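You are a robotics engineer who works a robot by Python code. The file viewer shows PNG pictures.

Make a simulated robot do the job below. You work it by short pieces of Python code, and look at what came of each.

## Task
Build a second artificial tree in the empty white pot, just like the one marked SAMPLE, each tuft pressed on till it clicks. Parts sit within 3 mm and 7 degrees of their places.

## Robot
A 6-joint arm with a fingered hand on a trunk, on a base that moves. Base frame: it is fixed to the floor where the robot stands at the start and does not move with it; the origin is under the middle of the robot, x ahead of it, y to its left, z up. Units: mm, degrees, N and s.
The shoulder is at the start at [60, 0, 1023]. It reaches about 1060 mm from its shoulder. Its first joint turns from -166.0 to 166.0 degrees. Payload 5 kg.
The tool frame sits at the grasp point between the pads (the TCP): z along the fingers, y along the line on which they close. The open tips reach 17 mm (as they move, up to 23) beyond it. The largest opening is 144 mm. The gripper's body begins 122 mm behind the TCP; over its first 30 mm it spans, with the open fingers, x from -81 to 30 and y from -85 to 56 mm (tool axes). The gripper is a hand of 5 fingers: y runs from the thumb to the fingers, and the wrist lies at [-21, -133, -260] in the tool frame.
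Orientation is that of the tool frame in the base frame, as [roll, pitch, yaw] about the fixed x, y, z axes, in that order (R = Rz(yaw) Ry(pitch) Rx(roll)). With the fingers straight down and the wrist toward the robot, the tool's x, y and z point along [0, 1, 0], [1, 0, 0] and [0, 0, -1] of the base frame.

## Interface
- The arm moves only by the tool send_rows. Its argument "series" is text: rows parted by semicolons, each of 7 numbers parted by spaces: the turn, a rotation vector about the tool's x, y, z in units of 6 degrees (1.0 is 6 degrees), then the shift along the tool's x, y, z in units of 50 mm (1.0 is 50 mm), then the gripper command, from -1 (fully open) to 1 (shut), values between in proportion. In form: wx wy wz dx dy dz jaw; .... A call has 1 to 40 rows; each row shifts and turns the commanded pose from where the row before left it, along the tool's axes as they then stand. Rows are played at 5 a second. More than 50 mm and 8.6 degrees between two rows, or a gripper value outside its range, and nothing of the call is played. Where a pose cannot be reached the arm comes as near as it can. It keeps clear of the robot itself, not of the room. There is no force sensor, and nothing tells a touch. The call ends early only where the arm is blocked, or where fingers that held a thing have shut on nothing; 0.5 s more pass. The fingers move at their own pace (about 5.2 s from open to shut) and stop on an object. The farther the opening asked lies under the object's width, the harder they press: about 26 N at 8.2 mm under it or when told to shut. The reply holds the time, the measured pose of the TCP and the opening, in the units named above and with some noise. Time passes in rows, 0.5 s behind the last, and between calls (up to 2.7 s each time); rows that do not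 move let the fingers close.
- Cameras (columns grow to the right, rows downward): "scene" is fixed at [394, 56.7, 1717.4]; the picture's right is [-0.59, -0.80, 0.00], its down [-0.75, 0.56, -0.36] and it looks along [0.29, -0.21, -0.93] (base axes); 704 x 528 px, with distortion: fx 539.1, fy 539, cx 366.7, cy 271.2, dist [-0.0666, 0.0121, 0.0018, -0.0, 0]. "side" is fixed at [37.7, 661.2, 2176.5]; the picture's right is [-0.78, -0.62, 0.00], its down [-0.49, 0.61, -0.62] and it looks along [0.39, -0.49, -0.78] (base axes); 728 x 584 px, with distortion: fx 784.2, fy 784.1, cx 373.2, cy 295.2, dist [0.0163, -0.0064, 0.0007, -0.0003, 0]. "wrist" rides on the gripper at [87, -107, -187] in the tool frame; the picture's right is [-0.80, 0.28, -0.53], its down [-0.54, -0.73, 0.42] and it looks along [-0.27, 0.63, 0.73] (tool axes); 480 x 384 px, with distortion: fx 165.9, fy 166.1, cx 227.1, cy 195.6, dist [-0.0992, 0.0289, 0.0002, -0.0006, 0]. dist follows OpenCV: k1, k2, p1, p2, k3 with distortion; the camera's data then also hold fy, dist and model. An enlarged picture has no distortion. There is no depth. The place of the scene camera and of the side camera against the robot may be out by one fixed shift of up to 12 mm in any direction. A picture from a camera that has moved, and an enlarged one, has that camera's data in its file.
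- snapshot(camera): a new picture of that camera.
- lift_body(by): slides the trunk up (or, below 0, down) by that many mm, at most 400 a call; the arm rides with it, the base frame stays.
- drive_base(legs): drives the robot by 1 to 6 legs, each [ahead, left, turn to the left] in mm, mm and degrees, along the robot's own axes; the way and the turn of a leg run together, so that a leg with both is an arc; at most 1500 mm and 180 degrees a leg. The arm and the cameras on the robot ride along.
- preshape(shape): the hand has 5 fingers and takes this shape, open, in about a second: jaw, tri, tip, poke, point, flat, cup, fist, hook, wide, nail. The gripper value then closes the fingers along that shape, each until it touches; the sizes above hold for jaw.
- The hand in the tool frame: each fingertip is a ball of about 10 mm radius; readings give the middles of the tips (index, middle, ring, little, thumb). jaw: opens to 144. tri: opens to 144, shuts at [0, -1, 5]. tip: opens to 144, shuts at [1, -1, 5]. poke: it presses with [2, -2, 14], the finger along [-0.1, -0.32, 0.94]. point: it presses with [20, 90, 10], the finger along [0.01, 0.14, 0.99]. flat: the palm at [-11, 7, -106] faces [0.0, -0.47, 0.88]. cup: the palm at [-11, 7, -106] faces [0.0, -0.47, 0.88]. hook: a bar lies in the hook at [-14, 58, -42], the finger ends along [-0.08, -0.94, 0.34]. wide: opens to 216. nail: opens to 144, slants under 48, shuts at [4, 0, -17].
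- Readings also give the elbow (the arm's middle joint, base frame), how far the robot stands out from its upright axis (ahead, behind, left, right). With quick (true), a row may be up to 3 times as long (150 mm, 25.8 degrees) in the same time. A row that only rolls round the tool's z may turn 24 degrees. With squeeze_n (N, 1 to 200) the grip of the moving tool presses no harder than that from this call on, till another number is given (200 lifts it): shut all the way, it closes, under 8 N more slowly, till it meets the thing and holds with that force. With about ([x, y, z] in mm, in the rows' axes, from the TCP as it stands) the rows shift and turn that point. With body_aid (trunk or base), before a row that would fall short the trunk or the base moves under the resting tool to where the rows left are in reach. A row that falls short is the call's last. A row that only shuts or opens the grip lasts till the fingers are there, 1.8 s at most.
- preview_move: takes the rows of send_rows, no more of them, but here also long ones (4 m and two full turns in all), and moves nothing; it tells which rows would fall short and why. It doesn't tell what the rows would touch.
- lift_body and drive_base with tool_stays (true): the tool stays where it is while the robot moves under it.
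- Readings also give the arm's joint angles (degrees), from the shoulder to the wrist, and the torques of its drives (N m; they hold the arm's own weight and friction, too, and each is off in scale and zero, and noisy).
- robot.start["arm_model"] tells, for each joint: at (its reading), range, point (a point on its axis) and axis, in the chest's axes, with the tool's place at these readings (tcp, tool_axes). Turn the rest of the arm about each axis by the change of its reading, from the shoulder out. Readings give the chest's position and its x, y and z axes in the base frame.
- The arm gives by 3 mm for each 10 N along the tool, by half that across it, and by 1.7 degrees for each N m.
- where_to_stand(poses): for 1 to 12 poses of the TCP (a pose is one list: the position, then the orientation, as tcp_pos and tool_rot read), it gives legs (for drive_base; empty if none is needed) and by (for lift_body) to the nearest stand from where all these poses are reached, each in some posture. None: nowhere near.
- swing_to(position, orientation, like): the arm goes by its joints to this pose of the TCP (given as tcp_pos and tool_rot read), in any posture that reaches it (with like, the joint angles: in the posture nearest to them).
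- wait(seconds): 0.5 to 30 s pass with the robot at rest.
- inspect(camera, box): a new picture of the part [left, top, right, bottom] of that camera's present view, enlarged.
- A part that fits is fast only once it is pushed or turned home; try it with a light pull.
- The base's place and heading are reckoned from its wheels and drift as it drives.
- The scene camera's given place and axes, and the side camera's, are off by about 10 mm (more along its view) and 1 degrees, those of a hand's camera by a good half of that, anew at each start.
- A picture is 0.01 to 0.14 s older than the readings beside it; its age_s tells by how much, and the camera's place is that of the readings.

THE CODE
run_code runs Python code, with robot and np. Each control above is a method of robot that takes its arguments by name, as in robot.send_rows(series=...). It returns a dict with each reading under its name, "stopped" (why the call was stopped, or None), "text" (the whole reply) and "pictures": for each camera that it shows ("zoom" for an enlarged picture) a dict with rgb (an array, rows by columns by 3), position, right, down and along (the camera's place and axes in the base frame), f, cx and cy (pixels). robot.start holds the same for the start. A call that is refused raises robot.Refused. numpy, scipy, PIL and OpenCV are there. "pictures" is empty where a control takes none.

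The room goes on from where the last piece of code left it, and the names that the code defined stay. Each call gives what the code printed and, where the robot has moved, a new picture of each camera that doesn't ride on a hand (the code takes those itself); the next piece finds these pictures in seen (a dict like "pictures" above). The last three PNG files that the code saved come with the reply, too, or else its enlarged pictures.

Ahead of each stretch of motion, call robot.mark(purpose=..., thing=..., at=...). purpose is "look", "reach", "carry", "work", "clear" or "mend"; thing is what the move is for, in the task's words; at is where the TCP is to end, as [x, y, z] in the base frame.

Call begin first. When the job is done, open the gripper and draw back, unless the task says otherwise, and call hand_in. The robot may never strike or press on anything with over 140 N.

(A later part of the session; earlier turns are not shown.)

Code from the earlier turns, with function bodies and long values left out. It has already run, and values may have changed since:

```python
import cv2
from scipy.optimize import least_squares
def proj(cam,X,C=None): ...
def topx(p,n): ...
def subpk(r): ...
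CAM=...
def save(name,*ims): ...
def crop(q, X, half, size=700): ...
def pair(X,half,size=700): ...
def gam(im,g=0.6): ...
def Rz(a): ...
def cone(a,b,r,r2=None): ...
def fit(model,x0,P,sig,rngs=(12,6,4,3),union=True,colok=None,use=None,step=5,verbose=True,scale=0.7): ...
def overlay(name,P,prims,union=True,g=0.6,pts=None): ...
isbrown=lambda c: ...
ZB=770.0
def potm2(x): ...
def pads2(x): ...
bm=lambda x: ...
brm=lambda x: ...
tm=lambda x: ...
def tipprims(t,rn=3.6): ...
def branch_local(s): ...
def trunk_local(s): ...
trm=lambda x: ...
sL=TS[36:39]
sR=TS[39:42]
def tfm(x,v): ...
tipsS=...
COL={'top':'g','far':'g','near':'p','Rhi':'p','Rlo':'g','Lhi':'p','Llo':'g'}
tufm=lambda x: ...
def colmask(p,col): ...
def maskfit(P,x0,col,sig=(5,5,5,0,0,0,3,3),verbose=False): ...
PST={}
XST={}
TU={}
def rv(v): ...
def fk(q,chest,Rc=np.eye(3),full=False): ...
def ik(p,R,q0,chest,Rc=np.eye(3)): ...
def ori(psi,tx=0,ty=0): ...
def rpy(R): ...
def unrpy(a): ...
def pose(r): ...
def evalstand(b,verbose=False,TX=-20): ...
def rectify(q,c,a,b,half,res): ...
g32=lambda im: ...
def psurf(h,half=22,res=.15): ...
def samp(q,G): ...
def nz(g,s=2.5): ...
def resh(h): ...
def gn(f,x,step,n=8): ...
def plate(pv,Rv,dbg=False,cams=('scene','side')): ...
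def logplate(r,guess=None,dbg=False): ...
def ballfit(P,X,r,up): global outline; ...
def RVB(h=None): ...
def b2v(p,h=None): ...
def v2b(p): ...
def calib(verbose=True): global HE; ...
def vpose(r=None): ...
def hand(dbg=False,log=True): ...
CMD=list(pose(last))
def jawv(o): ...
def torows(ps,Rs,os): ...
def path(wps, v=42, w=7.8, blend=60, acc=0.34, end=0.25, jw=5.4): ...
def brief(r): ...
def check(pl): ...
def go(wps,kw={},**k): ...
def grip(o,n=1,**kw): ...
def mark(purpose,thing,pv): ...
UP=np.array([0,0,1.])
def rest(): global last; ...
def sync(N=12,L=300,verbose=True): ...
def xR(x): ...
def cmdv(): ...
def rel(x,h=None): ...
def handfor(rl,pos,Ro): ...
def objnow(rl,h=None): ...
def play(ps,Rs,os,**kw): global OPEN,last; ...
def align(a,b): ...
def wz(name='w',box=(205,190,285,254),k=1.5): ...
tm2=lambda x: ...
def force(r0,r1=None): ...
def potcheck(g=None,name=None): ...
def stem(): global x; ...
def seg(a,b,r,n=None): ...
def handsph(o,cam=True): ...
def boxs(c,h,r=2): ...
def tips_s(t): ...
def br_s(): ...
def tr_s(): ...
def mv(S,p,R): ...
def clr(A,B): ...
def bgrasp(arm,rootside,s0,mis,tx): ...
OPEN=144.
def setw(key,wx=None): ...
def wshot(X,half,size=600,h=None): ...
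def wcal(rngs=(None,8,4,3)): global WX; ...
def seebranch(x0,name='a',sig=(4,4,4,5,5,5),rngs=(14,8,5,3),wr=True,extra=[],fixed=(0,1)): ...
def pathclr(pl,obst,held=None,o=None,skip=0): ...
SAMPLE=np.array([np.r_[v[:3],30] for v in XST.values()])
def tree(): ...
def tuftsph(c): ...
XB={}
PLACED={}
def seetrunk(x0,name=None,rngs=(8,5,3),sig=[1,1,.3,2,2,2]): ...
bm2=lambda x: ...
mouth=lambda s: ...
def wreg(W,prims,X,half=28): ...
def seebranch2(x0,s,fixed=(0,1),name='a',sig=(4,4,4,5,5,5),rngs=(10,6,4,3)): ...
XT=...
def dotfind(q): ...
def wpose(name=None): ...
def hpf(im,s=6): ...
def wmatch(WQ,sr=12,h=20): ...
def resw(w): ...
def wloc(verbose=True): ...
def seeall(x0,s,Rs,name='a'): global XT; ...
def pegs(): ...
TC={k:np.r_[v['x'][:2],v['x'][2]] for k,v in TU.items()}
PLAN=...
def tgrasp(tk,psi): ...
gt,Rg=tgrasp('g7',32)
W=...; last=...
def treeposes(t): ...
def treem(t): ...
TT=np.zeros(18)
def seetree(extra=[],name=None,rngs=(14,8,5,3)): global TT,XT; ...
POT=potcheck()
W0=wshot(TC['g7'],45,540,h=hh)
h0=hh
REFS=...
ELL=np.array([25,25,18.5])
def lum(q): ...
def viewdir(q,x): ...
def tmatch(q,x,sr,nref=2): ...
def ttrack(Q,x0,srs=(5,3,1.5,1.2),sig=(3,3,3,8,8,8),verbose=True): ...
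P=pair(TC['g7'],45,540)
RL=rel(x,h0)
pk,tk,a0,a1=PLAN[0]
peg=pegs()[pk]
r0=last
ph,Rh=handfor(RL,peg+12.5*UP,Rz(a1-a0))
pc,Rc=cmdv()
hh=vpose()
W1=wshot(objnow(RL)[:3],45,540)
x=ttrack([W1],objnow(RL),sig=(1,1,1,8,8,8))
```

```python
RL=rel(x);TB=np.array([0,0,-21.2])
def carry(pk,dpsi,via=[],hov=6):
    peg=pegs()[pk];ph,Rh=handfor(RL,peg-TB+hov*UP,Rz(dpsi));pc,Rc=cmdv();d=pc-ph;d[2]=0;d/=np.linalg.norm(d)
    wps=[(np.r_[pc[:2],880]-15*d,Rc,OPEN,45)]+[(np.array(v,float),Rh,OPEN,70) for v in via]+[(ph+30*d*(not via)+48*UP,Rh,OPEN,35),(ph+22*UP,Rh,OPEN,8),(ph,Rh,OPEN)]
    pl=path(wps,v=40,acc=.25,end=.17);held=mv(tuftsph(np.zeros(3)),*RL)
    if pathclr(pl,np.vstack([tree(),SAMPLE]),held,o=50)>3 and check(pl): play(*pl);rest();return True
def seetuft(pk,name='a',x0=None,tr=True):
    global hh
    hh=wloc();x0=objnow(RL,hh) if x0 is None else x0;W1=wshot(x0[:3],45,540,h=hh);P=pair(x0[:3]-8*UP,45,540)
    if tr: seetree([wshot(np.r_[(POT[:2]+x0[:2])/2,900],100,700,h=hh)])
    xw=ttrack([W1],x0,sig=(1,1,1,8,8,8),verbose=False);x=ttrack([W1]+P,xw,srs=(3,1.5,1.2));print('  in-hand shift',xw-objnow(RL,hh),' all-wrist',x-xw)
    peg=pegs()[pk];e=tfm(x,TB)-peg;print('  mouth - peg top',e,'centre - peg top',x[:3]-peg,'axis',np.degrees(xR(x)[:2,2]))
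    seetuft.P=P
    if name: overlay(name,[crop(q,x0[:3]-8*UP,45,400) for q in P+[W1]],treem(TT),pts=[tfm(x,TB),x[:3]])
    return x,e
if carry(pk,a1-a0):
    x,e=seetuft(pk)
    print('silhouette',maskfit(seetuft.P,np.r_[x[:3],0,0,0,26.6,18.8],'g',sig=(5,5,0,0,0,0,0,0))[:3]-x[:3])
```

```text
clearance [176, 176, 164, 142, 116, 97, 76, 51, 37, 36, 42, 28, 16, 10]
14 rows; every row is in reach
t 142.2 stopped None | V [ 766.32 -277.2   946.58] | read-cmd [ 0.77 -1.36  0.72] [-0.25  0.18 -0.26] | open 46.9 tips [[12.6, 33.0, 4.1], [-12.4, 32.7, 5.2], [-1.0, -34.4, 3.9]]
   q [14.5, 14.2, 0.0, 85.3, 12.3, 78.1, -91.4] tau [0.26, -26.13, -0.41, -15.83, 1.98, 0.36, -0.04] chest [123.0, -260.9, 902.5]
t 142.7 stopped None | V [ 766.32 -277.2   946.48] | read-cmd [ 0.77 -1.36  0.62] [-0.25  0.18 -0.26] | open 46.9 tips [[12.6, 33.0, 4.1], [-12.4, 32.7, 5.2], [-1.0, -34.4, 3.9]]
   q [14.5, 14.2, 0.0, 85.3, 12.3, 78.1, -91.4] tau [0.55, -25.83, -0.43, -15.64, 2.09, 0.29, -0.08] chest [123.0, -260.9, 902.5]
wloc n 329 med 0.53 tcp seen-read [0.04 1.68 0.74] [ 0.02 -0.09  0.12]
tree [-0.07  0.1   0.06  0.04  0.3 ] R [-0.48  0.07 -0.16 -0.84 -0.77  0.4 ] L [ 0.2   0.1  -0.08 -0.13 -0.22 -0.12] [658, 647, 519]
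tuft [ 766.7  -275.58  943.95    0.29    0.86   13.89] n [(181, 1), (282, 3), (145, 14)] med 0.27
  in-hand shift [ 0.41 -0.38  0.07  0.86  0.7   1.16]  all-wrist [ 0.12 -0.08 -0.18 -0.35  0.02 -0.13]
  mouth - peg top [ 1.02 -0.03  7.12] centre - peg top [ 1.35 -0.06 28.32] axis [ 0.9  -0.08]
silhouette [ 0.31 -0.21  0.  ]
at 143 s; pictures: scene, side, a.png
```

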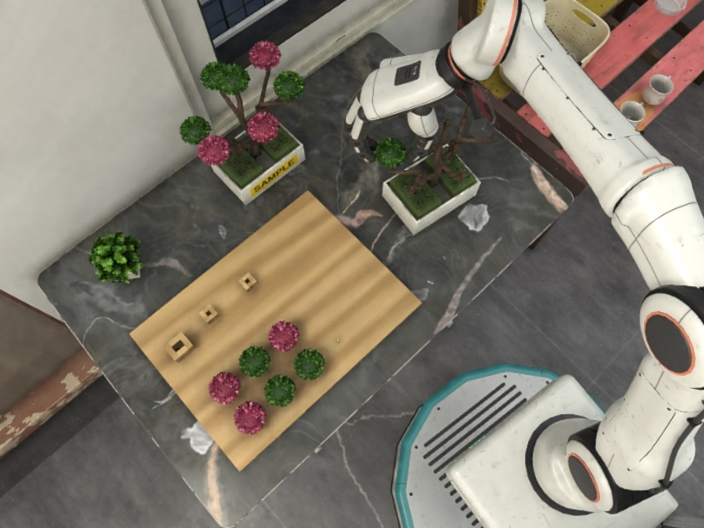

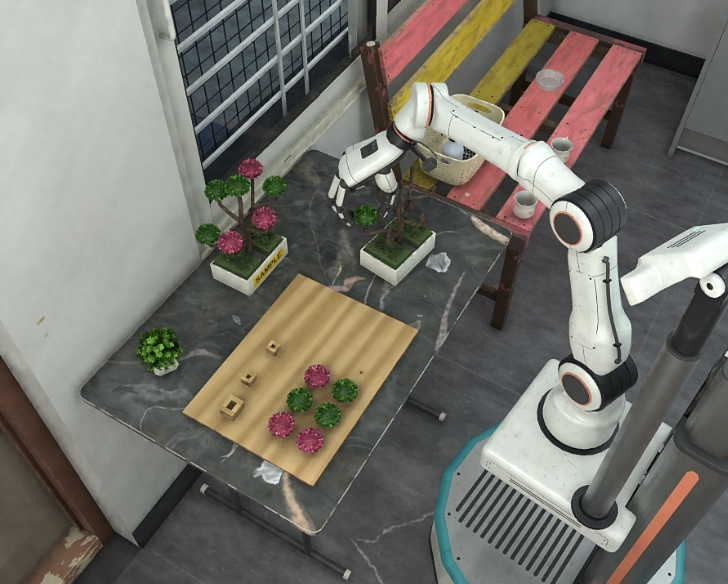

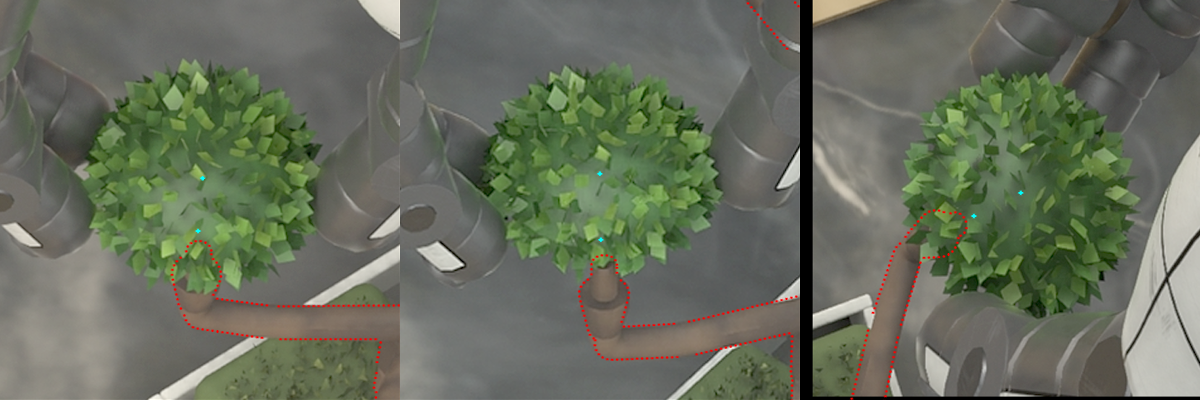

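```python
c=np.r_[TC['g7'][:2],ZB];Pp=pair(c+4*UP,14,350)
pinm=lambda y:[cone([y[0],y[1],ZB+.6],[y[0],y[1],ZB+y[2]],y[3])]
y=fit(pinm,np.r_[c[:2],7,2.7],Pp,[2,2,5,1],rngs=(20,10,6,4));print(y[:2]-c[:2]);overlay('a',Pp,pinm(y))
for k in('near','Rhi','Rlo','Lhi'):
    xs_=ttrack(PST[k],np.r_[tipsS[k]+12.5*UP,0,0,0],sig=(2,2,2,.05,.05,.1));print(k,xs_[:3]-tipsS[k]);XST[k][:3]=xs_[:3]
```

```text
fit [593.14 -41.3    7.5    2.82] 
   sd [0.02 0.02 0.09 0.01] n [49, 57] med 0.55
[ 0.29 -0.25]
tuft [ 923.76 -127.76  956.18   -0.01   -0.01   -0.05] n [(300, 12), (246, 12)] med 0.29
near [-0.46  0.36 11.47]
tuft [1028.23 -200.52  983.49   -0.01   -0.01   -0.03] n [(257, 16), (193, 16)] med 0.33
Rhi [-0.62  1.47 12.08]
tuft [ 963.25 -205.05  967.55   -0.01   -0.9     0.2 ] n [(264, 14), (216, 14)] med 0.32
Rlo [-0.17  0.92 11.88]
tuft [941.45 -39.73 944.32  -0.01  -0.     0.01] n [(162, 6), (256, 12)] med 0.32
Lhi [ 0.08 -1.01 12.67]
at 143 s; pictures: a.png
```

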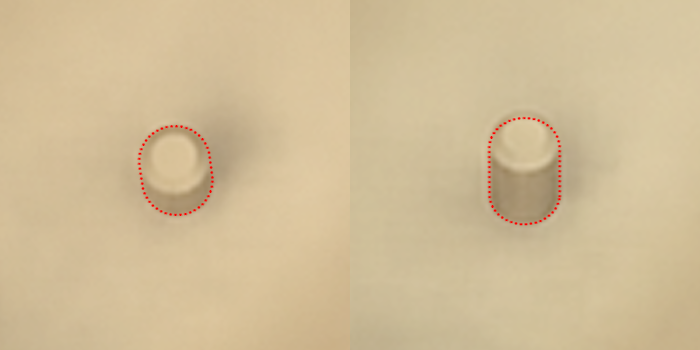

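```python
TB=np.array([.3,-.25,-21.2])
REFS+=[(q,np.r_[tipsS['near']+[-.3,.25,11.9],0,0,0]) for q in PST['near']]+[(q,x.copy()) for q in seetuft.P[1:]]
e=tfm(x,TB)-pegs()[pk];print(e)
pc,Rc=cmdv();r0=last;pn=pc-np.r_[e[:2],0];z0=x[2]-pegs()[pk][2];pseat=pn-(z0-12)*UP
mark('work','green tuft',pseat)
play([v2b(pn-d*UP) for d in(1.5,4,6.5,9,11.5)],[CMD[1]]*5,[OPEN]*5);rest();print('force',force(r0))
RL=rel(x,hh);x,e=seetuft(pk)
```

```text
[ 1.37 -0.2   7.11]
t 144.1 stopped None | V [ 765.2  -276.52  934.19] | read-cmd [ 1.02 -0.88 -0.17] [-0.18  0.11 -0.16] | open 47.3 tips [[12.6, 33.0, 4.1], [-12.4, 32.7, 5.2], [-1.0, -34.4, 3.9]]
   q [14.5, 14.2, 0.0, 87.0, 13.4, 76.4, -91.9] tau [0.66, -26.03, -0.27, -15.55, 2.2, 0.24, -0.13] chest [123.0, -260.9, 902.5]
t 144.6 stopped None | V [ 765.2  -276.62  934.58] | read-cmd [ 1.02 -0.98  0.23] [-0.18  0.11 -0.16] | open 47.3 tips [[12.6, 33.0, 4.1], [-12.4, 32.7, 5.2], [-1.0, -34.4, 3.9]]
   q [14.5, 14.2, 0.0, 87.0, 13.4, 76.4, -91.9] tau [0.5, -26.21, -0.37, -15.74, 2.09, 0.28, -0.07] chest [123.0, -260.9, 902.5]
force [ 0.07  0.1  -0.38]
wloc n 286 med 0.53 tcp seen-read [-0.28  1.48  0.76] [-0.05 -0.01  0.02]
tree [-0.31 -0.    0.07  0.05  0.84] R [-0.44  0.01 -0.13 -1.54 -1.28  0.46] L [ 0.06  0.18 -0.06 -0.03  1.11 -0.16] [566, 620, 532]
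tuft [ 765.25 -275.12  932.03    0.39    0.89   13.66] n [(186, 1), (291, 3), (149, 0)] med 0.26
  in-hand shift [-0.1   0.18  0.19  0.48 -0.17 -0.07]  all-wrist [ 0.09 -0.11 -0.23 -0.39  0.2  -0.15]
  mouth - peg top [-0.04  0.12 -4.18] centre - peg top [-0.04  0.23 17.02] axis [ 0.95 -0.17]
at 145 s; pictures: scene, side, a.png
```

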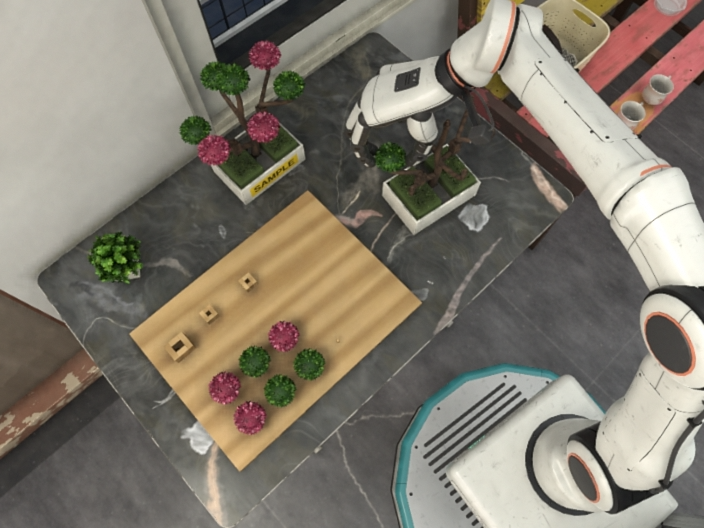

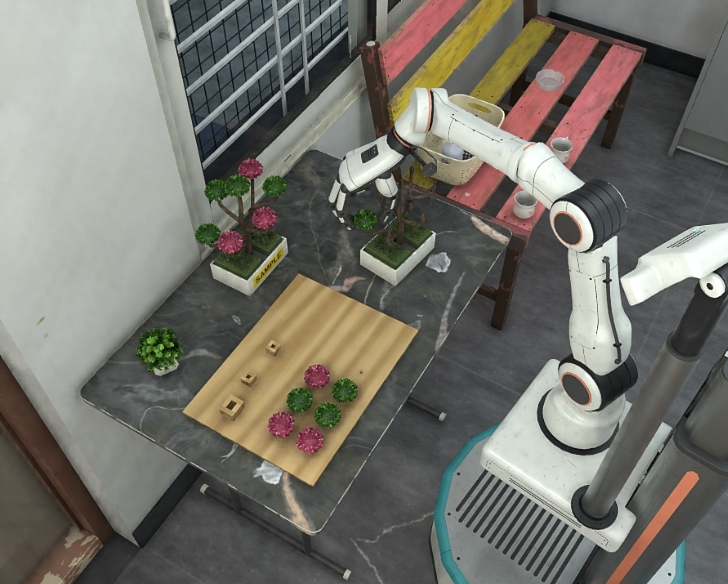

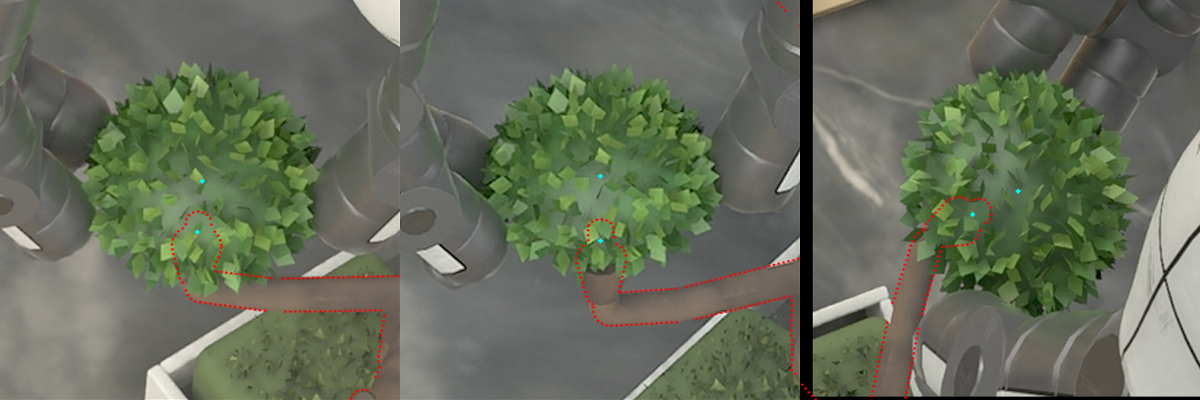

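```python
pc,Rc=cmdv();r0=last;pseat=pc-5*UP;outw=pegs()[pk]-XT[:3];outw[2]=0;outw/=np.linalg.norm(outw);peg0=pegs()[pk]
def pressto(ds,k=.45,mx=3.2,**kw): 
    play([v2b(pseat-d*UP+outw*np.clip(k*d,0,mx)) for d in ds],[CMD[1]]*len(ds),[OPEN]*len(ds),**kw);print('force',force(r0))
pressto([-3,-1,1,3,5,6.5]);x,e=seetuft(pk);print('peg moved',pegs()[pk]-peg0)
```

```text
t 146.2 stopped None | V [ 765.49 -273.46  926.15] | read-cmd [ 0.19 -0.53  3.32] [-0.32  0.1  -0.26] | open 47.5 tips [[12.6, 33.0, 4.1], [-12.4, 32.7, 5.2], [0.1, -33.7, 3.9]]
   q [14.2, 14.3, 0.0, 88.0, 14.0, 75.0, -91.7] tau [0.54, -22.97, -0.37, -12.94, 1.17, 0.04, -0.15] chest [122.8, -260.8, 902.6]
force [0.39 0.46 6.05]
wloc n 274 med 0.54 tcp seen-read [0.06 0.71 0.84] [-0.07  0.01  0.07]
tree [-0.35  0.18 -1.15  0.01  0.47] R [-0.43  0.   -0.12 -0.67 -0.57  0.34] L [ 0.06  0.15 -0.03 -0.27  1.73 -0.09] [536, 605, 523]
tuft [ 765.95 -272.36  924.41   -0.65    1.1    13.37] n [(164, 1), (285, 2), (148, 2)] med 0.35
  in-hand shift [ 0.15  0.54  0.41 -0.78  0.08 -0.36]  all-wrist [-0.1  -0.08  0.27 -0.01  0.11 -0.11]
  mouth - peg top [-0.16 -0.35 -9.61] centre - peg top [-0.17  0.15 11.59] axis [0.93 0.88]
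peg moved [ 0.83  2.84 -2.19]
at 146 s; pictures: scene, side, a.png
```

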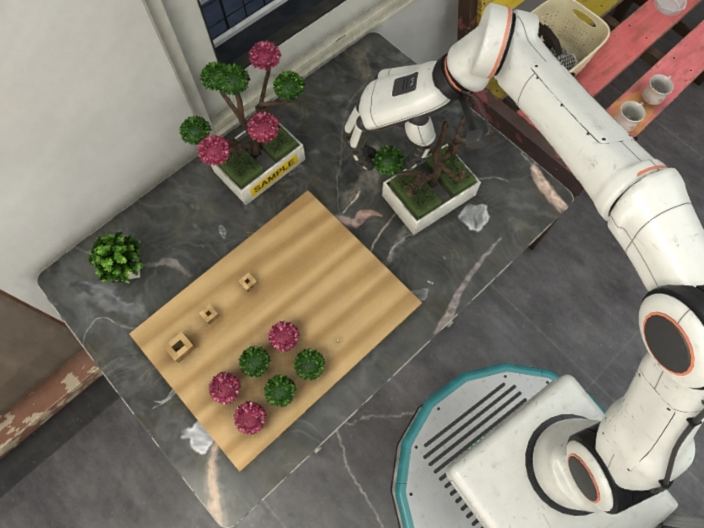

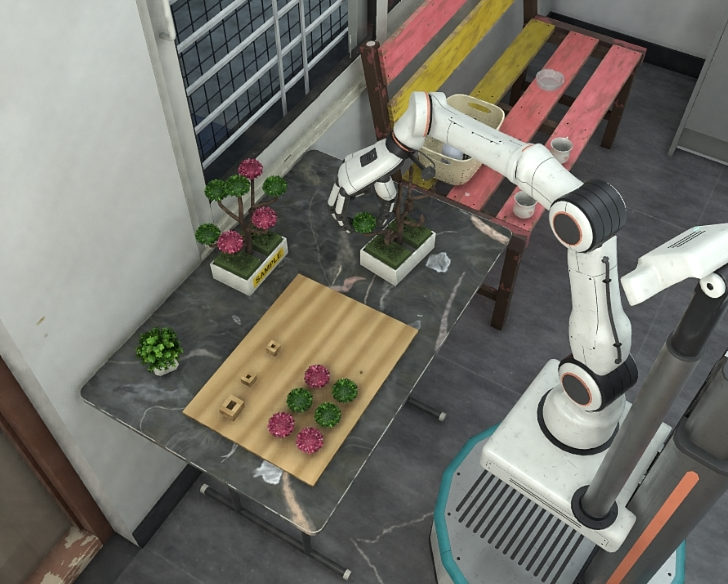

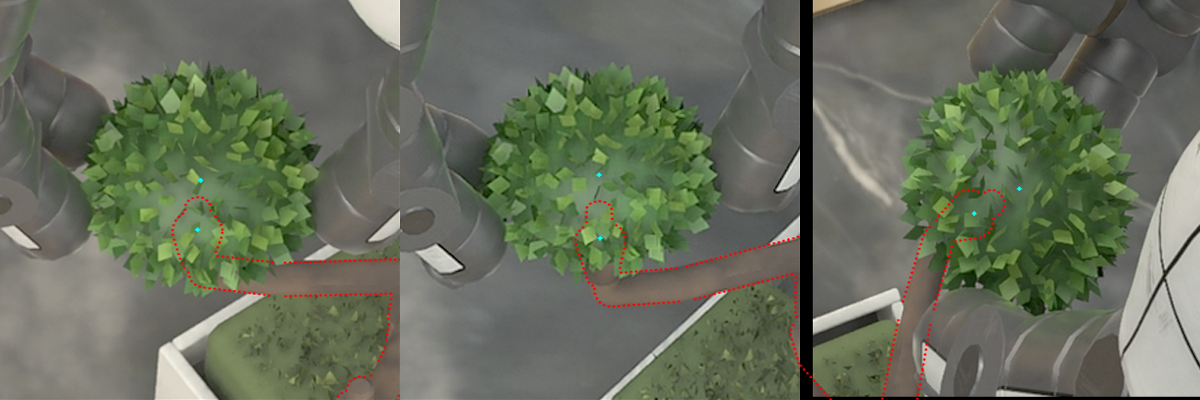

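```python
pressto([8.5,10.5],mx=3.4)
play([v2b(pseat-d*UP+outw*o) for d,o in[(7,3.2),(3,2),(0,0),(-2.5,-1.5),(-4.5,-2.5)]],[CMD[1]]*5,[OPEN]*5);rest();print('force',force(r0))
x,e=seetuft(pk);print('peg moved',pegs()[pk]-peg0)
```

```text
t 146.7 stopped None | V [ 767.18 -271.89  924.96] | read-cmd [1.7  0.62 6.16] [-0.46  0.1  -0.26] | open 48.1 tips [[12.6, 33.0, 4.1], [-12.4, 32.7, 5.2], [-0.2, -34.3, 2.2]]
   q [14.1, 14.4, 0.0, 88.1, 14.1, 74.6, -91.6] tau [0.63, -18.94, -0.44, -9.77, 0.79, 0.22, -0.26] chest [122.5, -261.0, 902.7]
force [ 0.81 -0.59 12.2 ]
t 148.1 stopped None | V [ 763.81 -277.8   933.8 ] | read-cmd [ 0.57  0.16 -0.06] [-0.18  0.11 -0.16] | open 47.7 tips [[12.6, 33.0, 4.1], [-12.4, 32.7, 5.2], [-0.5, -33.9, 3.3]]
   q [14.8, 14.0, 0.0, 87.3, 13.5, 76.4, -92.3] tau [0.73, -26.03, -0.35, -15.32, 2.06, 0.39, -0.09] chest [123.0, -260.9, 902.5]
t 148.6 stopped None | V [ 763.81 -277.9   933.7 ] | read-cmd [ 0.57  0.06 -0.16] [-0.18  0.11 -0.16] | open 47.7 tips [[12.6, 33.0, 4.1], [-12.4, 32.7, 5.2], [-0.5, -33.9, 3.3]]
   q [14.8, 14.0, 0.0, 87.3, 13.5, 76.4, -92.3] tau [0.59, -25.41, -0.49, -15.64, 2.0, 0.4, -0.05] chest [123.0, -260.9, 902.5]
force [ 0.5  -0.1   0.61]
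wloc n 287 med 0.49 tcp seen-read [-0.25  0.55  0.82] [-0.05 -0.07  0.04]
tree [-0.21  0.21  0.77 -0.84  0.59] R [-0.41  0.02 -0.12 -1.3  -1.23  0.49] L [ 0.84 -0.21  0.38  1.78  1.04 -0.71] [554, 604, 511]
tuft [ 763.96 -277.13  931.36   -0.17    0.75   13.57] n [(188, 1), (294, 2), (150, 1)] med 0.22
  in-hand shift [-0.03  0.35  0.28 -0.22 -0.18 -0.24]  all-wrist [ 0.08 -0.07 -0.16 -0.24  0.13 -0.1 ]
  mouth - peg top [-0.83  1.62 -8.45] centre - peg top [-0.92  1.92 12.75] axis [0.69 0.34]
peg moved [-0.41 -3.69  3.6 ]
at 149 s; pictures: scene, side, a.png
```

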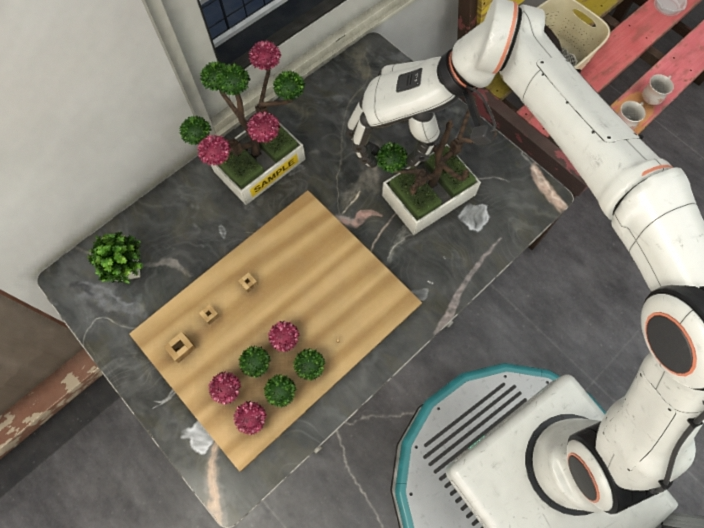

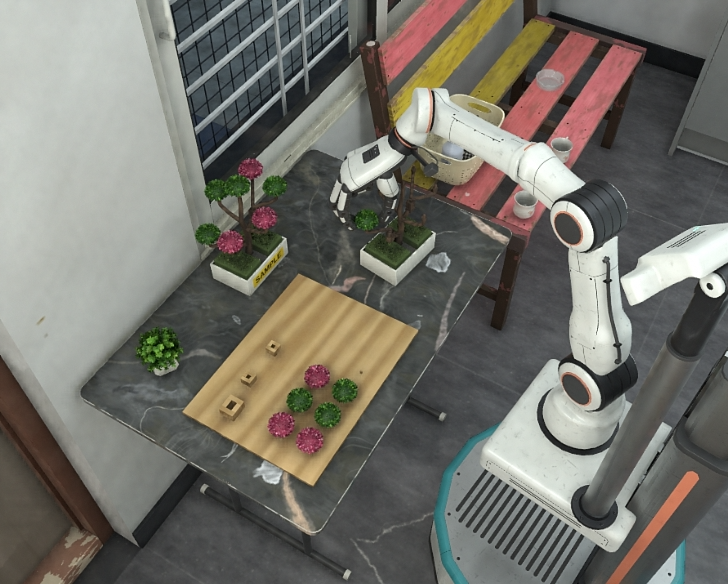

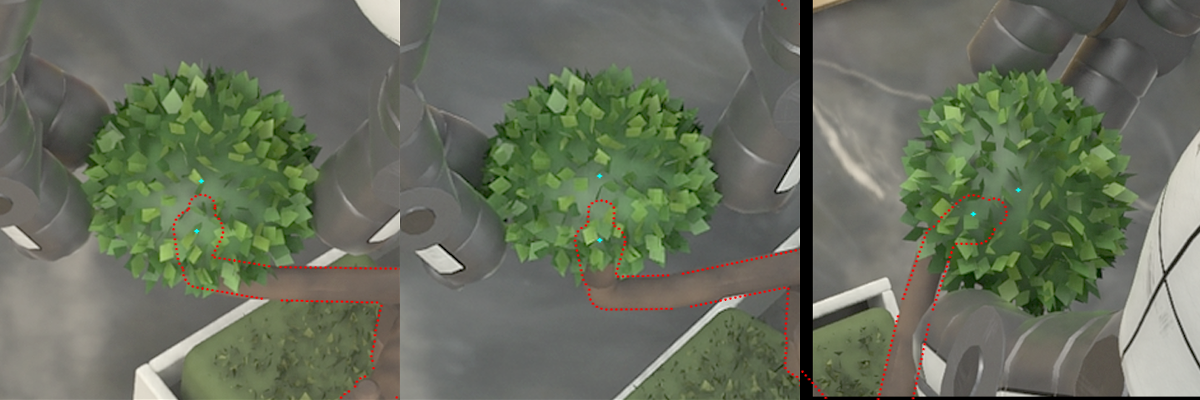

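```python
FREE=[]
def seetree(extra=[],name=None,rngs=(14,8,5,3)):
    global TT,XT
    P=pair(np.r_[POT[:2],905],125,1000);t=TT.copy();sig=np.array([.15,.15,1,1,1]+[.15,.15,.1,1.5,1.5,1.5]*2+[.1])
    t[[0,1,5,6,7,11,12,13,17]]=0
    for i,v in FREE: sig[i]=4;t[i]=v
    TT=fit(treem,t,P+extra,sig,colok=isbrown,rngs=rngs,verbose=False);XT,XB['R'],XB['L']=treeposes(TT)
    print('tree',TT[:5],round(TT[17],2),'R',TT[5:11],'L',TT[11:17],[len(d[1]) for d in fit.D])
    if name: overlay(name,[crop(q,np.r_[POT[:2],925],125,600) for q in P],treem(TT))
FREE=[(13,3.5)];TT[14:17]=[0,1,0];x,e=seetuft(pk);print('peg moved',pegs()[pk]-peg0);FREE=[]
overlay('b',pair(tfm(XT,sL),30,350),treem(TT))
```

```text
wloc n 286 med 0.48 tcp seen-read [-0.27  0.55  0.82] [-0.05 -0.07  0.04]
tree [-0.25  0.2   0.78 -0.82  0.6 ] -0.08 R [-0.41 -0.04 -0.09 -1.77 -1.48  0.49] L [ 0.21  0.27  2.72  0.87  1.32 -0.19] [554, 605, 522]
tuft [ 763.96 -277.12  931.35   -0.15    0.74   13.57] n [(188, 1), (295, 2), (150, 1)] med 0.22
  in-hand shift [-0.03  0.35  0.27 -0.21 -0.18 -0.23]  all-wrist [ 0.1  -0.07 -0.17 -0.23  0.12 -0.11]
  mouth - peg top [ 0.03  0.15 -9.86] centre - peg top [-0.07  0.44 11.34] axis [0.68 0.32]
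peg moved [-1.25 -2.21  5.  ]
at 149 s; pictures: a.png, b.png
```

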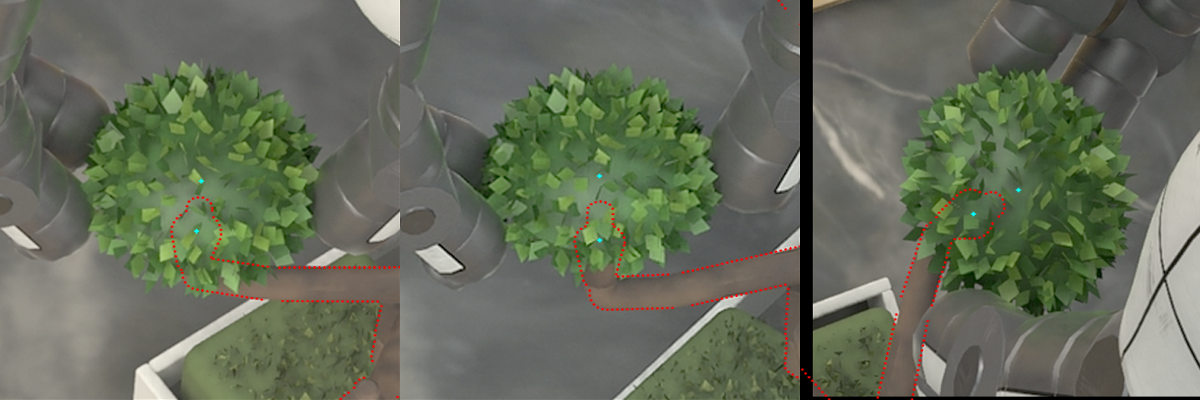

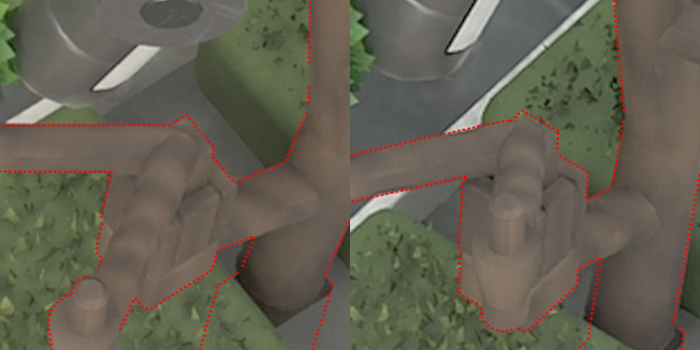

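```python
TOFF=np.array([0,0.6,5.3]);NAME={'g':'green tuft','p':'pink tuft'}
def letgo_and_reach(i,via=[]):
    global gt,Rg,h0,W0
    PLACED[pk]=peg0+11.6*UP;mark('clear',NAME[tk[0]],cmdv()[0]+45*UP);grip(60)
    _,tn,an,_=PLAN[i];gt,Rg=tgrasp(tn,an);pc,Rc=cmdv();g=gt+[0,-.6,-.5];mark('reach',NAME[tn[0]],gt)
    wps=[(pc+52*UP,Rc,60,22)]+[(np.array(v,float),Rc,60,70) for v in via]+[(g+[0,-25,125],Rg,60,55),(g+45*UP,Rg,60,15),(g,Rg,60)]
    pl=path(wps,v=40,acc=.3,end=.2);rest_=np.vstack([tuftsph(TC[p[1]]) for p in PLAN[i:]])
    if pathclr(pl,np.vstack([tree(),SAMPLE,rest_]))>-3 and check(pl):
        play(*pl);rest();h0=wloc();print('grip error',(h0[0]-gt)@Rg)
        W0=wshot(TC[tn],45,540,h=h0);P=pair(TC[tn],45,540);xs_=ttrack([P[1]],np.r_[TC[tn],0,0,0],srs=(2,1.2),sig=(1,1,.1,3,3,3));print('  undisturbed?',xs_[:3]-TC[tn]);REFS.append((W0,np.r_[TC[tn],0,0,0]))
def placedcheck(name='a'):
    global POT
    POT=potcheck();seetree();G=pegs()
    for k in PLACED:
        P=pair(G[k]+12*UP,36,480);xx=maskfit(P,np.r_[G[k]+12*UP,0,0,0,26.7,18.4],COL[k],sig=(.3,.3,5,0,0,0,0,0));print(k,'centre - peg',xx[:3]-G[k]);PLACED[k]=G[k]+11.6*UP
    if name: overlay(name,pair(np.r_[POT[:2],925],135,500),treem(TT))
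pressto([-2,.5,2.5,3.5],mx=1.5)
letgo_and_reach(1);placedcheck()
```

```text
t 149.8 stopped None | V [ 765.3  -274.25  927.84] | read-cmd [0.54 0.01 2.  ] [-0.39  0.17 -0.16] | open 47.7 tips [[12.6, 33.0, 4.1], [-12.4, 32.7, 5.2], [-0.1, -34.3, 3.0]]
   q [14.3, 14.3, 0.0, 87.8, 13.8, 75.3, -91.8] tau [0.61, -24.15, -0.38, -13.98, 1.45, 0.06, -0.12] chest [122.8, -260.8, 902.6]
force [0.17 0.49 3.9 ]
t 151.3 stopped None | V [ 764.6  -274.94  926.85] | read-cmd [-0.16 -0.69  1.  ] [-0.25  0.18 -0.26] | open 58.8 tips [[12.1, 39.8, 6.4], [-12.3, 40.2, 6.0], [-0.5, -41.7, 4.5]]
   q [14.4, 14.3, 0.0, 88.0, 14.1, 75.1, -92.1] tau [0.46, -26.03, -0.47, -15.69, 2.06, 0.32, -0.07] chest [123.0, -260.9, 902.5]
clearance [2, 4, 15, 24, 37, 64, 96, 125, 129, 119, 112, 106, 100, 79, 49, 26, 10, 4, 3]
19 rows; every row is in reach
t 155.7 stopped None | V [633.34 160.41 795.99] | read-cmd [-0.98 -0.43  0.61] [-0.29  0.04  0.24] | open 58.8 tips [[12.1, 39.8, 6.4], [-12.3, 40.2, 6.0], [0.1, -41.4, 5.1]]
   q [-37.9, 13.5, 0.0, 108.6, 12.5, 26.3, -34.4] tau [0.43, -25.03, -0.44, -15.32, 0.57, -1.72, -0.1] chest [121.6, -260.6, 904.6]
t 156.2 stopped None | V [633.24 160.41 795.89] | read-cmd [-1.08 -0.43  0.51] [-0.29  0.04  0.24] | open 58.8 tips [[12.1, 39.8, 6.4], [-12.3, 40.2, 6.0], [0.1, -41.4, 5.1]]
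   q [-37.9, 13.5, 0.0, 108.6, 12.5, 26.3, -34.4] tau [0.55, -25.33, -0.45, -15.56, 0.49, -1.61, -0.07] chest [121.6, -260.6, 904.6]
wloc n 37 med 0.81 tcp seen-read [0.88 0.59 0.65] [ 0.13 -0.03 -0.13]
grip error [-0.13 -0.45 -0.66]
tuft [634.74 161.89 790.59   0.24  -0.06   0.11] n [(352, 0)] med 0.33
  undisturbed? [0.04 0.   0.  ]
pot [ 731.8  -357.51  762.6     0.06    0.09   -0.88] moved [ 3.89  3.2  -0.11  0.06  0.09 -1.  ]
tree [ 0.03  0.19 -0.98  0.34  0.21] -0.07 R [-0.46  0.   -0.14 -0.51 -0.65  0.53] L [-0.01  0.05 -0.04 -0.24  1.48 -0.2 ] [749, 691]
Llo centre - peg [-0.07  1.15 12.49]
at 156 s; pictures: scene, side, a.png
```

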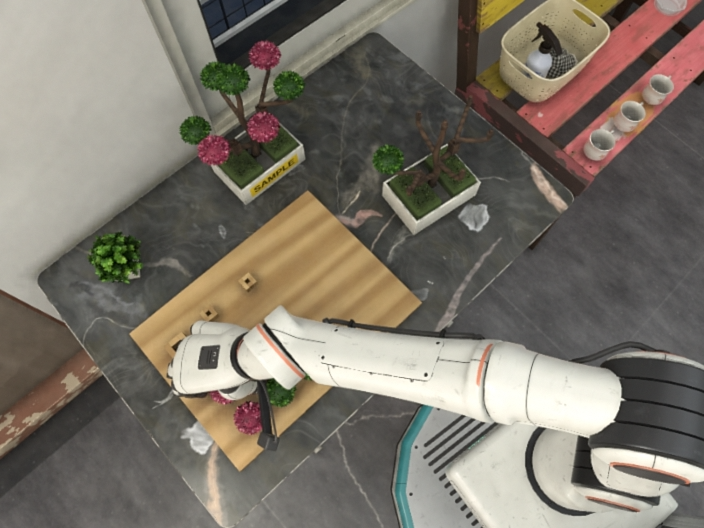

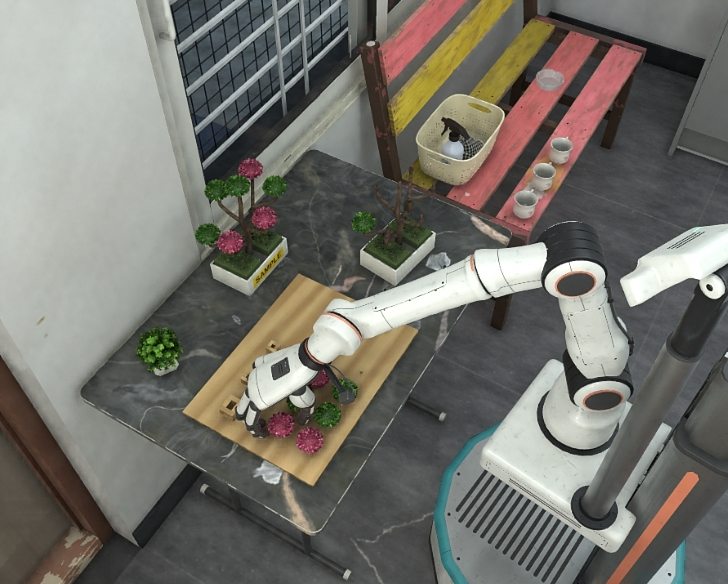

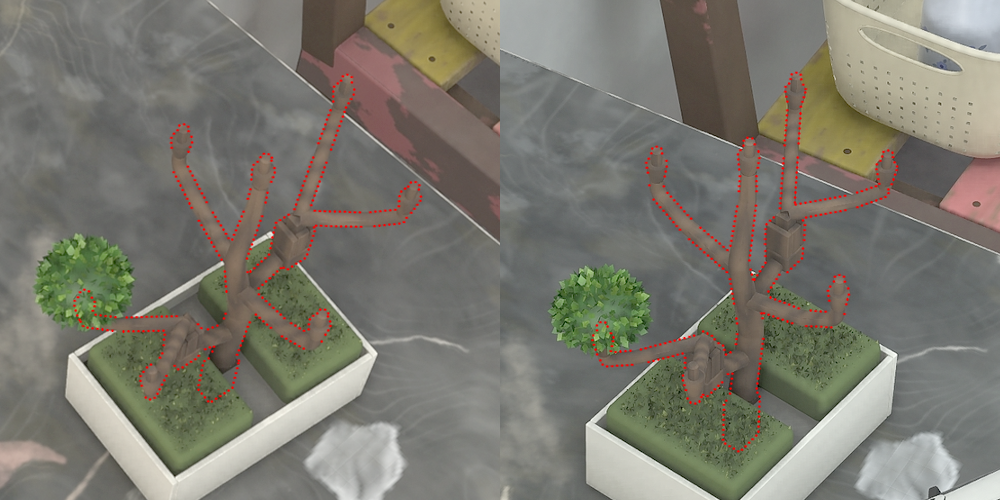

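```python
def pegaxis(k): return xR(XT if k in('top','far','near') else XB[k[0]])[:,2]
def pick_and_carry(i,via=[],hov=5):
    global pk,tk,RL,x,e
    pk,tk,a0,a1=PLAN[i];pc,Rc=cmdv();d=gt-h0[0];pn=pc+d*(np.linalg.norm(d)>.6)
    play([v2b(pn)]*2,[CMD[1]]*2,[55,30],squeeze_n=18)
    p,R=vpose();hn=(h0[0]+pn-pc,h0[1]);x=ttrack([wshot(TC[tk],45,540,h=hn)],np.r_[TC[tk]+.5*UP,0,0,0],sig=(1,1,1,8,8,8));print('  shift on closing',x[:3]-TC[tk])
    if abs(x[3:]).max()>6 or np.linalg.norm(x[:3]-TC[tk])>3.5: raise RuntimeError('tuft shifted')
    RL=rel(x,hn);peg=pegs()[pk];ph,Rh=handfor(RL,peg-TB+hov*UP,align(UP,pegaxis(pk)+UP)@Rz(a1-a0));mark('carry',NAME[tk[0]],ph-15*UP)
    pc=pn;d=pc-ph;d[2]=0;d/=np.linalg.norm(d)
    wps=[(pc+28*UP,Rc,OPEN,8),(np.r_[pc[:2],890]-15*d,Rc,OPEN,45)]+[(np.array(v,float),Rh,OPEN,70) for v in via]+[(ph+30*d*(not via)+50*UP,Rh,OPEN,35),(ph+22*UP,Rh,OPEN,8),(ph,Rh,OPEN)]
    pl=path(wps,v=40,acc=.2,end=.17);held=mv(tuftsph(np.zeros(3)),*RL)
    if pathclr(pl,np.vstack([tree(),SAMPLE]),held,o=50)>3 and check(pl): play(*pl);rest();x,e=seetuft(pk)
pick_and_carry(1)
```

```text
t 157.5 stopped None | V [634.53 160.9  794.5 ] | read-cmd [ 0.03 -0.36 -0.22] [-0.29  0.04  0.24] | open 47.1 tips [[13.3, 34.3, 5.6], [-13.0, 34.1, 5.3], [-0.2, -32.7, 3.6]]
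   q [-37.9, 13.6, 0.0, 108.6, 12.6, 26.2, -34.4] tau [0.21, -25.18, -0.37, -16.19, 0.45, -1.91, -0.05] chest [121.6, -260.7, 904.6]
tuft [635.26 162.74 791.55  -0.63  -0.34   0.84] n [(159, 0)] med 0.13
  shift on closing [0.57 0.86 0.96]
clearance [257, 256, 254, 251, 238, 219, 204, 192, 185, 170, 142, 110, 84, 68, 56, 42, 27, 15, 8]
19 rows; every row is in reach
t 161.8 stopped None | V [ 699.97 -270.24  962.08] | read-cmd [-1.83 -1.6   0.78] [-0.   -0.01 -0.12] | open 47.1 tips [[11.9, 34.0, 4.3], [-13.0, 34.1, 5.3], [-0.2, -32.7, 3.6]]
   q [16.7, 8.6, 0.0, 90.3, 9.8, 91.0, -112.0] tau [0.84, -23.42, -0.45, -14.81, 2.46, 0.88, -0.12] chest [121.9, -260.9, 904.4]
t 162.3 stopped None | V [ 699.87 -270.34  962.18] | read-cmd [-1.93 -1.7   0.88] [-0.05 -0.1  -0.12] | open 47.1 tips [[11.9, 34.0, 4.3], [-13.0, 34.1, 5.3], [-0.2, -32.7, 3.6]]
   q [16.7, 8.6, 0.0, 90.3, 9.8, 91.0, -112.0] tau [0.48, -22.97, -0.33, -15.03, 2.33, 0.91, -0.07] chest [121.9, -260.9, 904.4]
wloc n 341 med 0.37 tcp seen-read [1.17 0.26 1.07] [-0.01 -0.11 -0.08]
tree [-0.03  0.12 -1.    0.36  0.3 ] -0.12 R [-0.24  0.16 -0.14  0.44 -0.08  0.23] L [-0.01 -0.11 -0.03 -0.36  1.5  -0.26] [220, 325, 304]
tuft [ 701.61 -268.88  959.23   -0.07    0.76   11.77] n [(165, 0), (274, 4), (144, 1)] med 0.29
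  in-hand shift [ 0.09 -0.18  0.03  0.46  0.07  0.08]  all-wrist [-0.11 -0.09  0.3  -0.04 -0.13 -0.11]
  mouth - peg top [-0.9  -1.64  7.42] centre - peg top [-0.98 -1.37 28.63] axis [0.73 0.23]
at 162 s; pictures: scene, side, a.png
```

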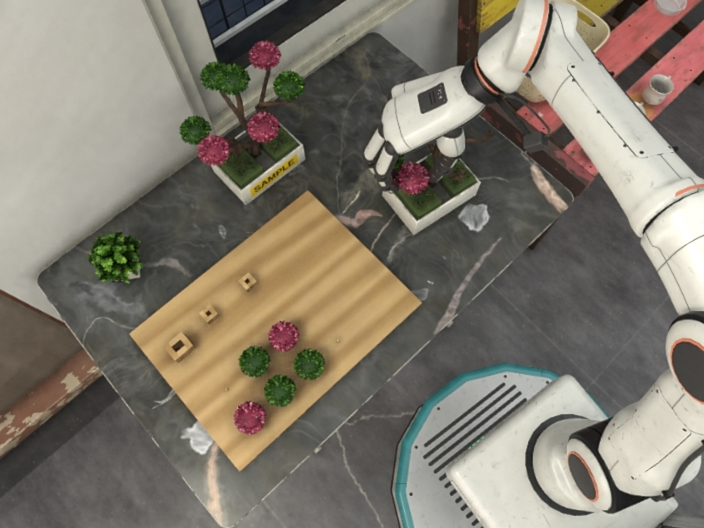

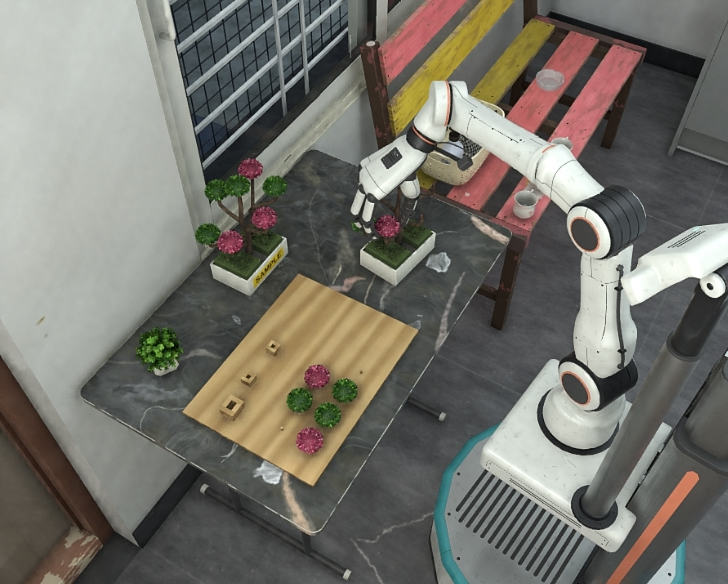

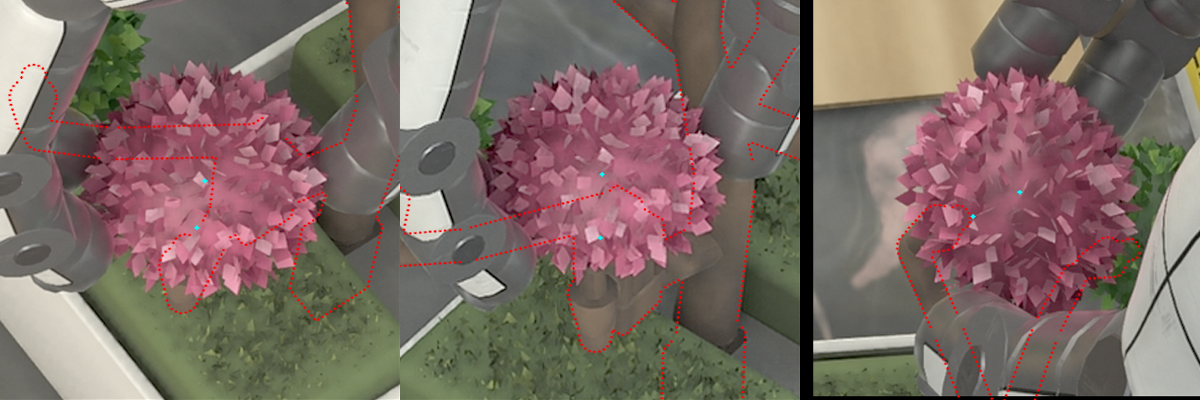

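```python
def tomouth(h=.8,name=None):
    global x,e,RL,r0
    pc,Rc=cmdv();r0=last;pn=pc-np.r_[e[:2],0];dz=e[2]-h;RL=rel(x,hh)
    play([v2b(pn-d*dz*UP) for d in(.35,.75,1)],[CMD[1]]*3,[OPEN]*3);rest();x,e=seetuft(pk,name,tr=False)
def enter(name='a'):
    global x,e,RL,r0
    pc,Rc=cmdv();r0=last;pn=pc-np.r_[e[:2],0];dz=e[2]+4.5;RL=rel(x,hh);mark('work',NAME[tk[0]],pn-(e[2]+9.7)*UP)
    play([v2b(pn-d*dz*UP) for d in(.12,.5,1)],[CMD[1]]*3,[OPEN]*3);rest();print('force',force(r0));x,e=seetuft(pk,name)
tomouth()
if np.linalg.norm(e[:2])<1.3: enter()
else: save('a',np.zeros((8,8,3),np.uint8))
```

```text
t 163.3 stopped None | V [ 702.65 -266.99  955.23] | read-cmd [-0.05  0.03  0.56] [-0.   -0.01 -0.12] | open 47.1 tips [[11.9, 34.0, 4.3], [-13.0, 34.1, 5.3], [-0.2, -32.7, 3.6]]
   q [16.3, 8.8, 0.0, 91.1, 10.5, 89.7, -111.7] tau [0.27, -22.25, -0.35, -15.22, 2.27, 0.91, -0.05] chest [121.9, -260.9, 904.4]
t 163.8 stopped None | V [ 702.75 -266.89  955.23] | read-cmd [0.05 0.13 0.56] [-0.   -0.01 -0.12] | open 47.1 tips [[11.9, 34.0, 4.3], [-13.0, 34.1, 5.3], [-0.2, -32.7, 3.6]]
   q [16.3, 8.8, 0.0, 91.1, 10.5, 89.7, -111.7] tau [0.61, -23.0, -0.4, -15.13, 2.36, 0.95, -0.09] chest [121.9, -260.9, 904.4]
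wloc n 323 med 0.4 tcp seen-read [-0.01 -0.17  0.64] [-0.07 -0.17 -0.08]
tuft [ 703.23 -265.89  951.91   -0.1     0.81   11.78] n [(163, 0), (271, 4), (144, 1)] med 0.26
  in-hand shift [ 0.15  0.09 -0.35 -0.01  0.12  0.09]  all-wrist [-0.22 -0.1   0.41 -0.01 -0.09 -0.07]
  mouth - peg top [0.71 1.34 0.1 ] centre - peg top [ 0.65  1.62 21.3 ] axis [0.77 0.26]
at 164 s; pictures: scene, side, a.png
```

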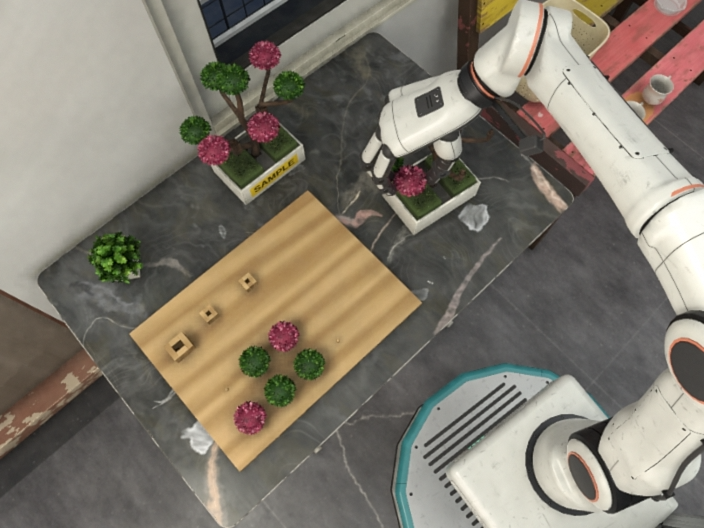

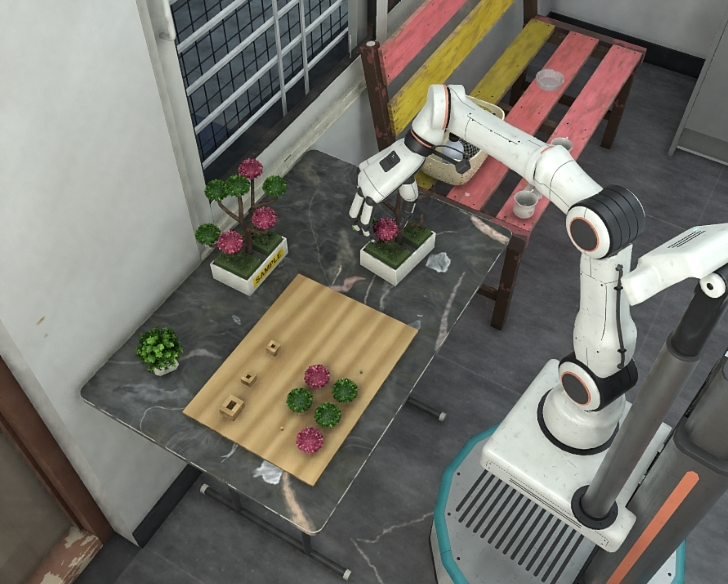

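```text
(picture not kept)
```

```python
e=e*[.8,.7,1];enter()
```

```text
t 164.8 stopped None | V [ 703.53 -267.    951.16] | read-cmd [1.41 0.98 1.11] [-0.   -0.01 -0.12] | open 47.1 tips [[11.9, 34.0, 4.3], [-13.0, 34.1, 5.3], [-0.2, -32.7, 3.6]]
   q [16.4, 8.9, 0.0, 91.6, 10.8, 89.1, -112.0] tau [0.69, -23.45, -0.33, -14.74, 2.44, 0.95, -0.12] chest [121.9, -260.9, 904.4]
t 165.3 stopped None | V [ 703.13 -267.1   951.26] | read-cmd [1.01 0.88 1.21] [-0.05 -0.1  -0.12] | open 47.1 tips [[11.9, 34.0, 4.3], [-13.0, 34.1, 5.3], [-0.2, -32.7, 3.6]]
   q [16.4, 8.8, 0.0, 91.7, 10.8, 89.1, -112.0] tau [0.41, -22.91, -0.28, -15.04, 2.37, 1.01, -0.05] chest [121.9, -260.9, 904.4]
force [ 0.2  -0.27  0.18]
wloc n 327 med 0.37 tcp seen-read [-1.17 -0.91  0.12] [-0.02 -0.1  -0.08]
tree [-0.12  0.05 -1.19  0.08  0.07] -0.03 R [-0.36  0.14 -0.13  0.49  0.11  0.17] L [ 0.   -0.04 -0.01 -0.26  1.51 -0.27] [206, 266, 318]
tuft [ 702.49 -266.85  947.34   -0.23    0.77   11.78] n [(181, 0), (280, 4), (145, 2)] med 0.24
  in-hand shift [ 0.2   0.08 -0.4  -0.05  0.07  0.09]  all-wrist [-0.17 -0.1   0.32 -0.08 -0.1  -0.08]
  mouth - peg top [ 0.39 -0.17 -4.21] centre - peg top [ 0.31  0.15 17.  ] axis [0.71 0.38]
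at 165 s; pictures: scene, side, a.png
```

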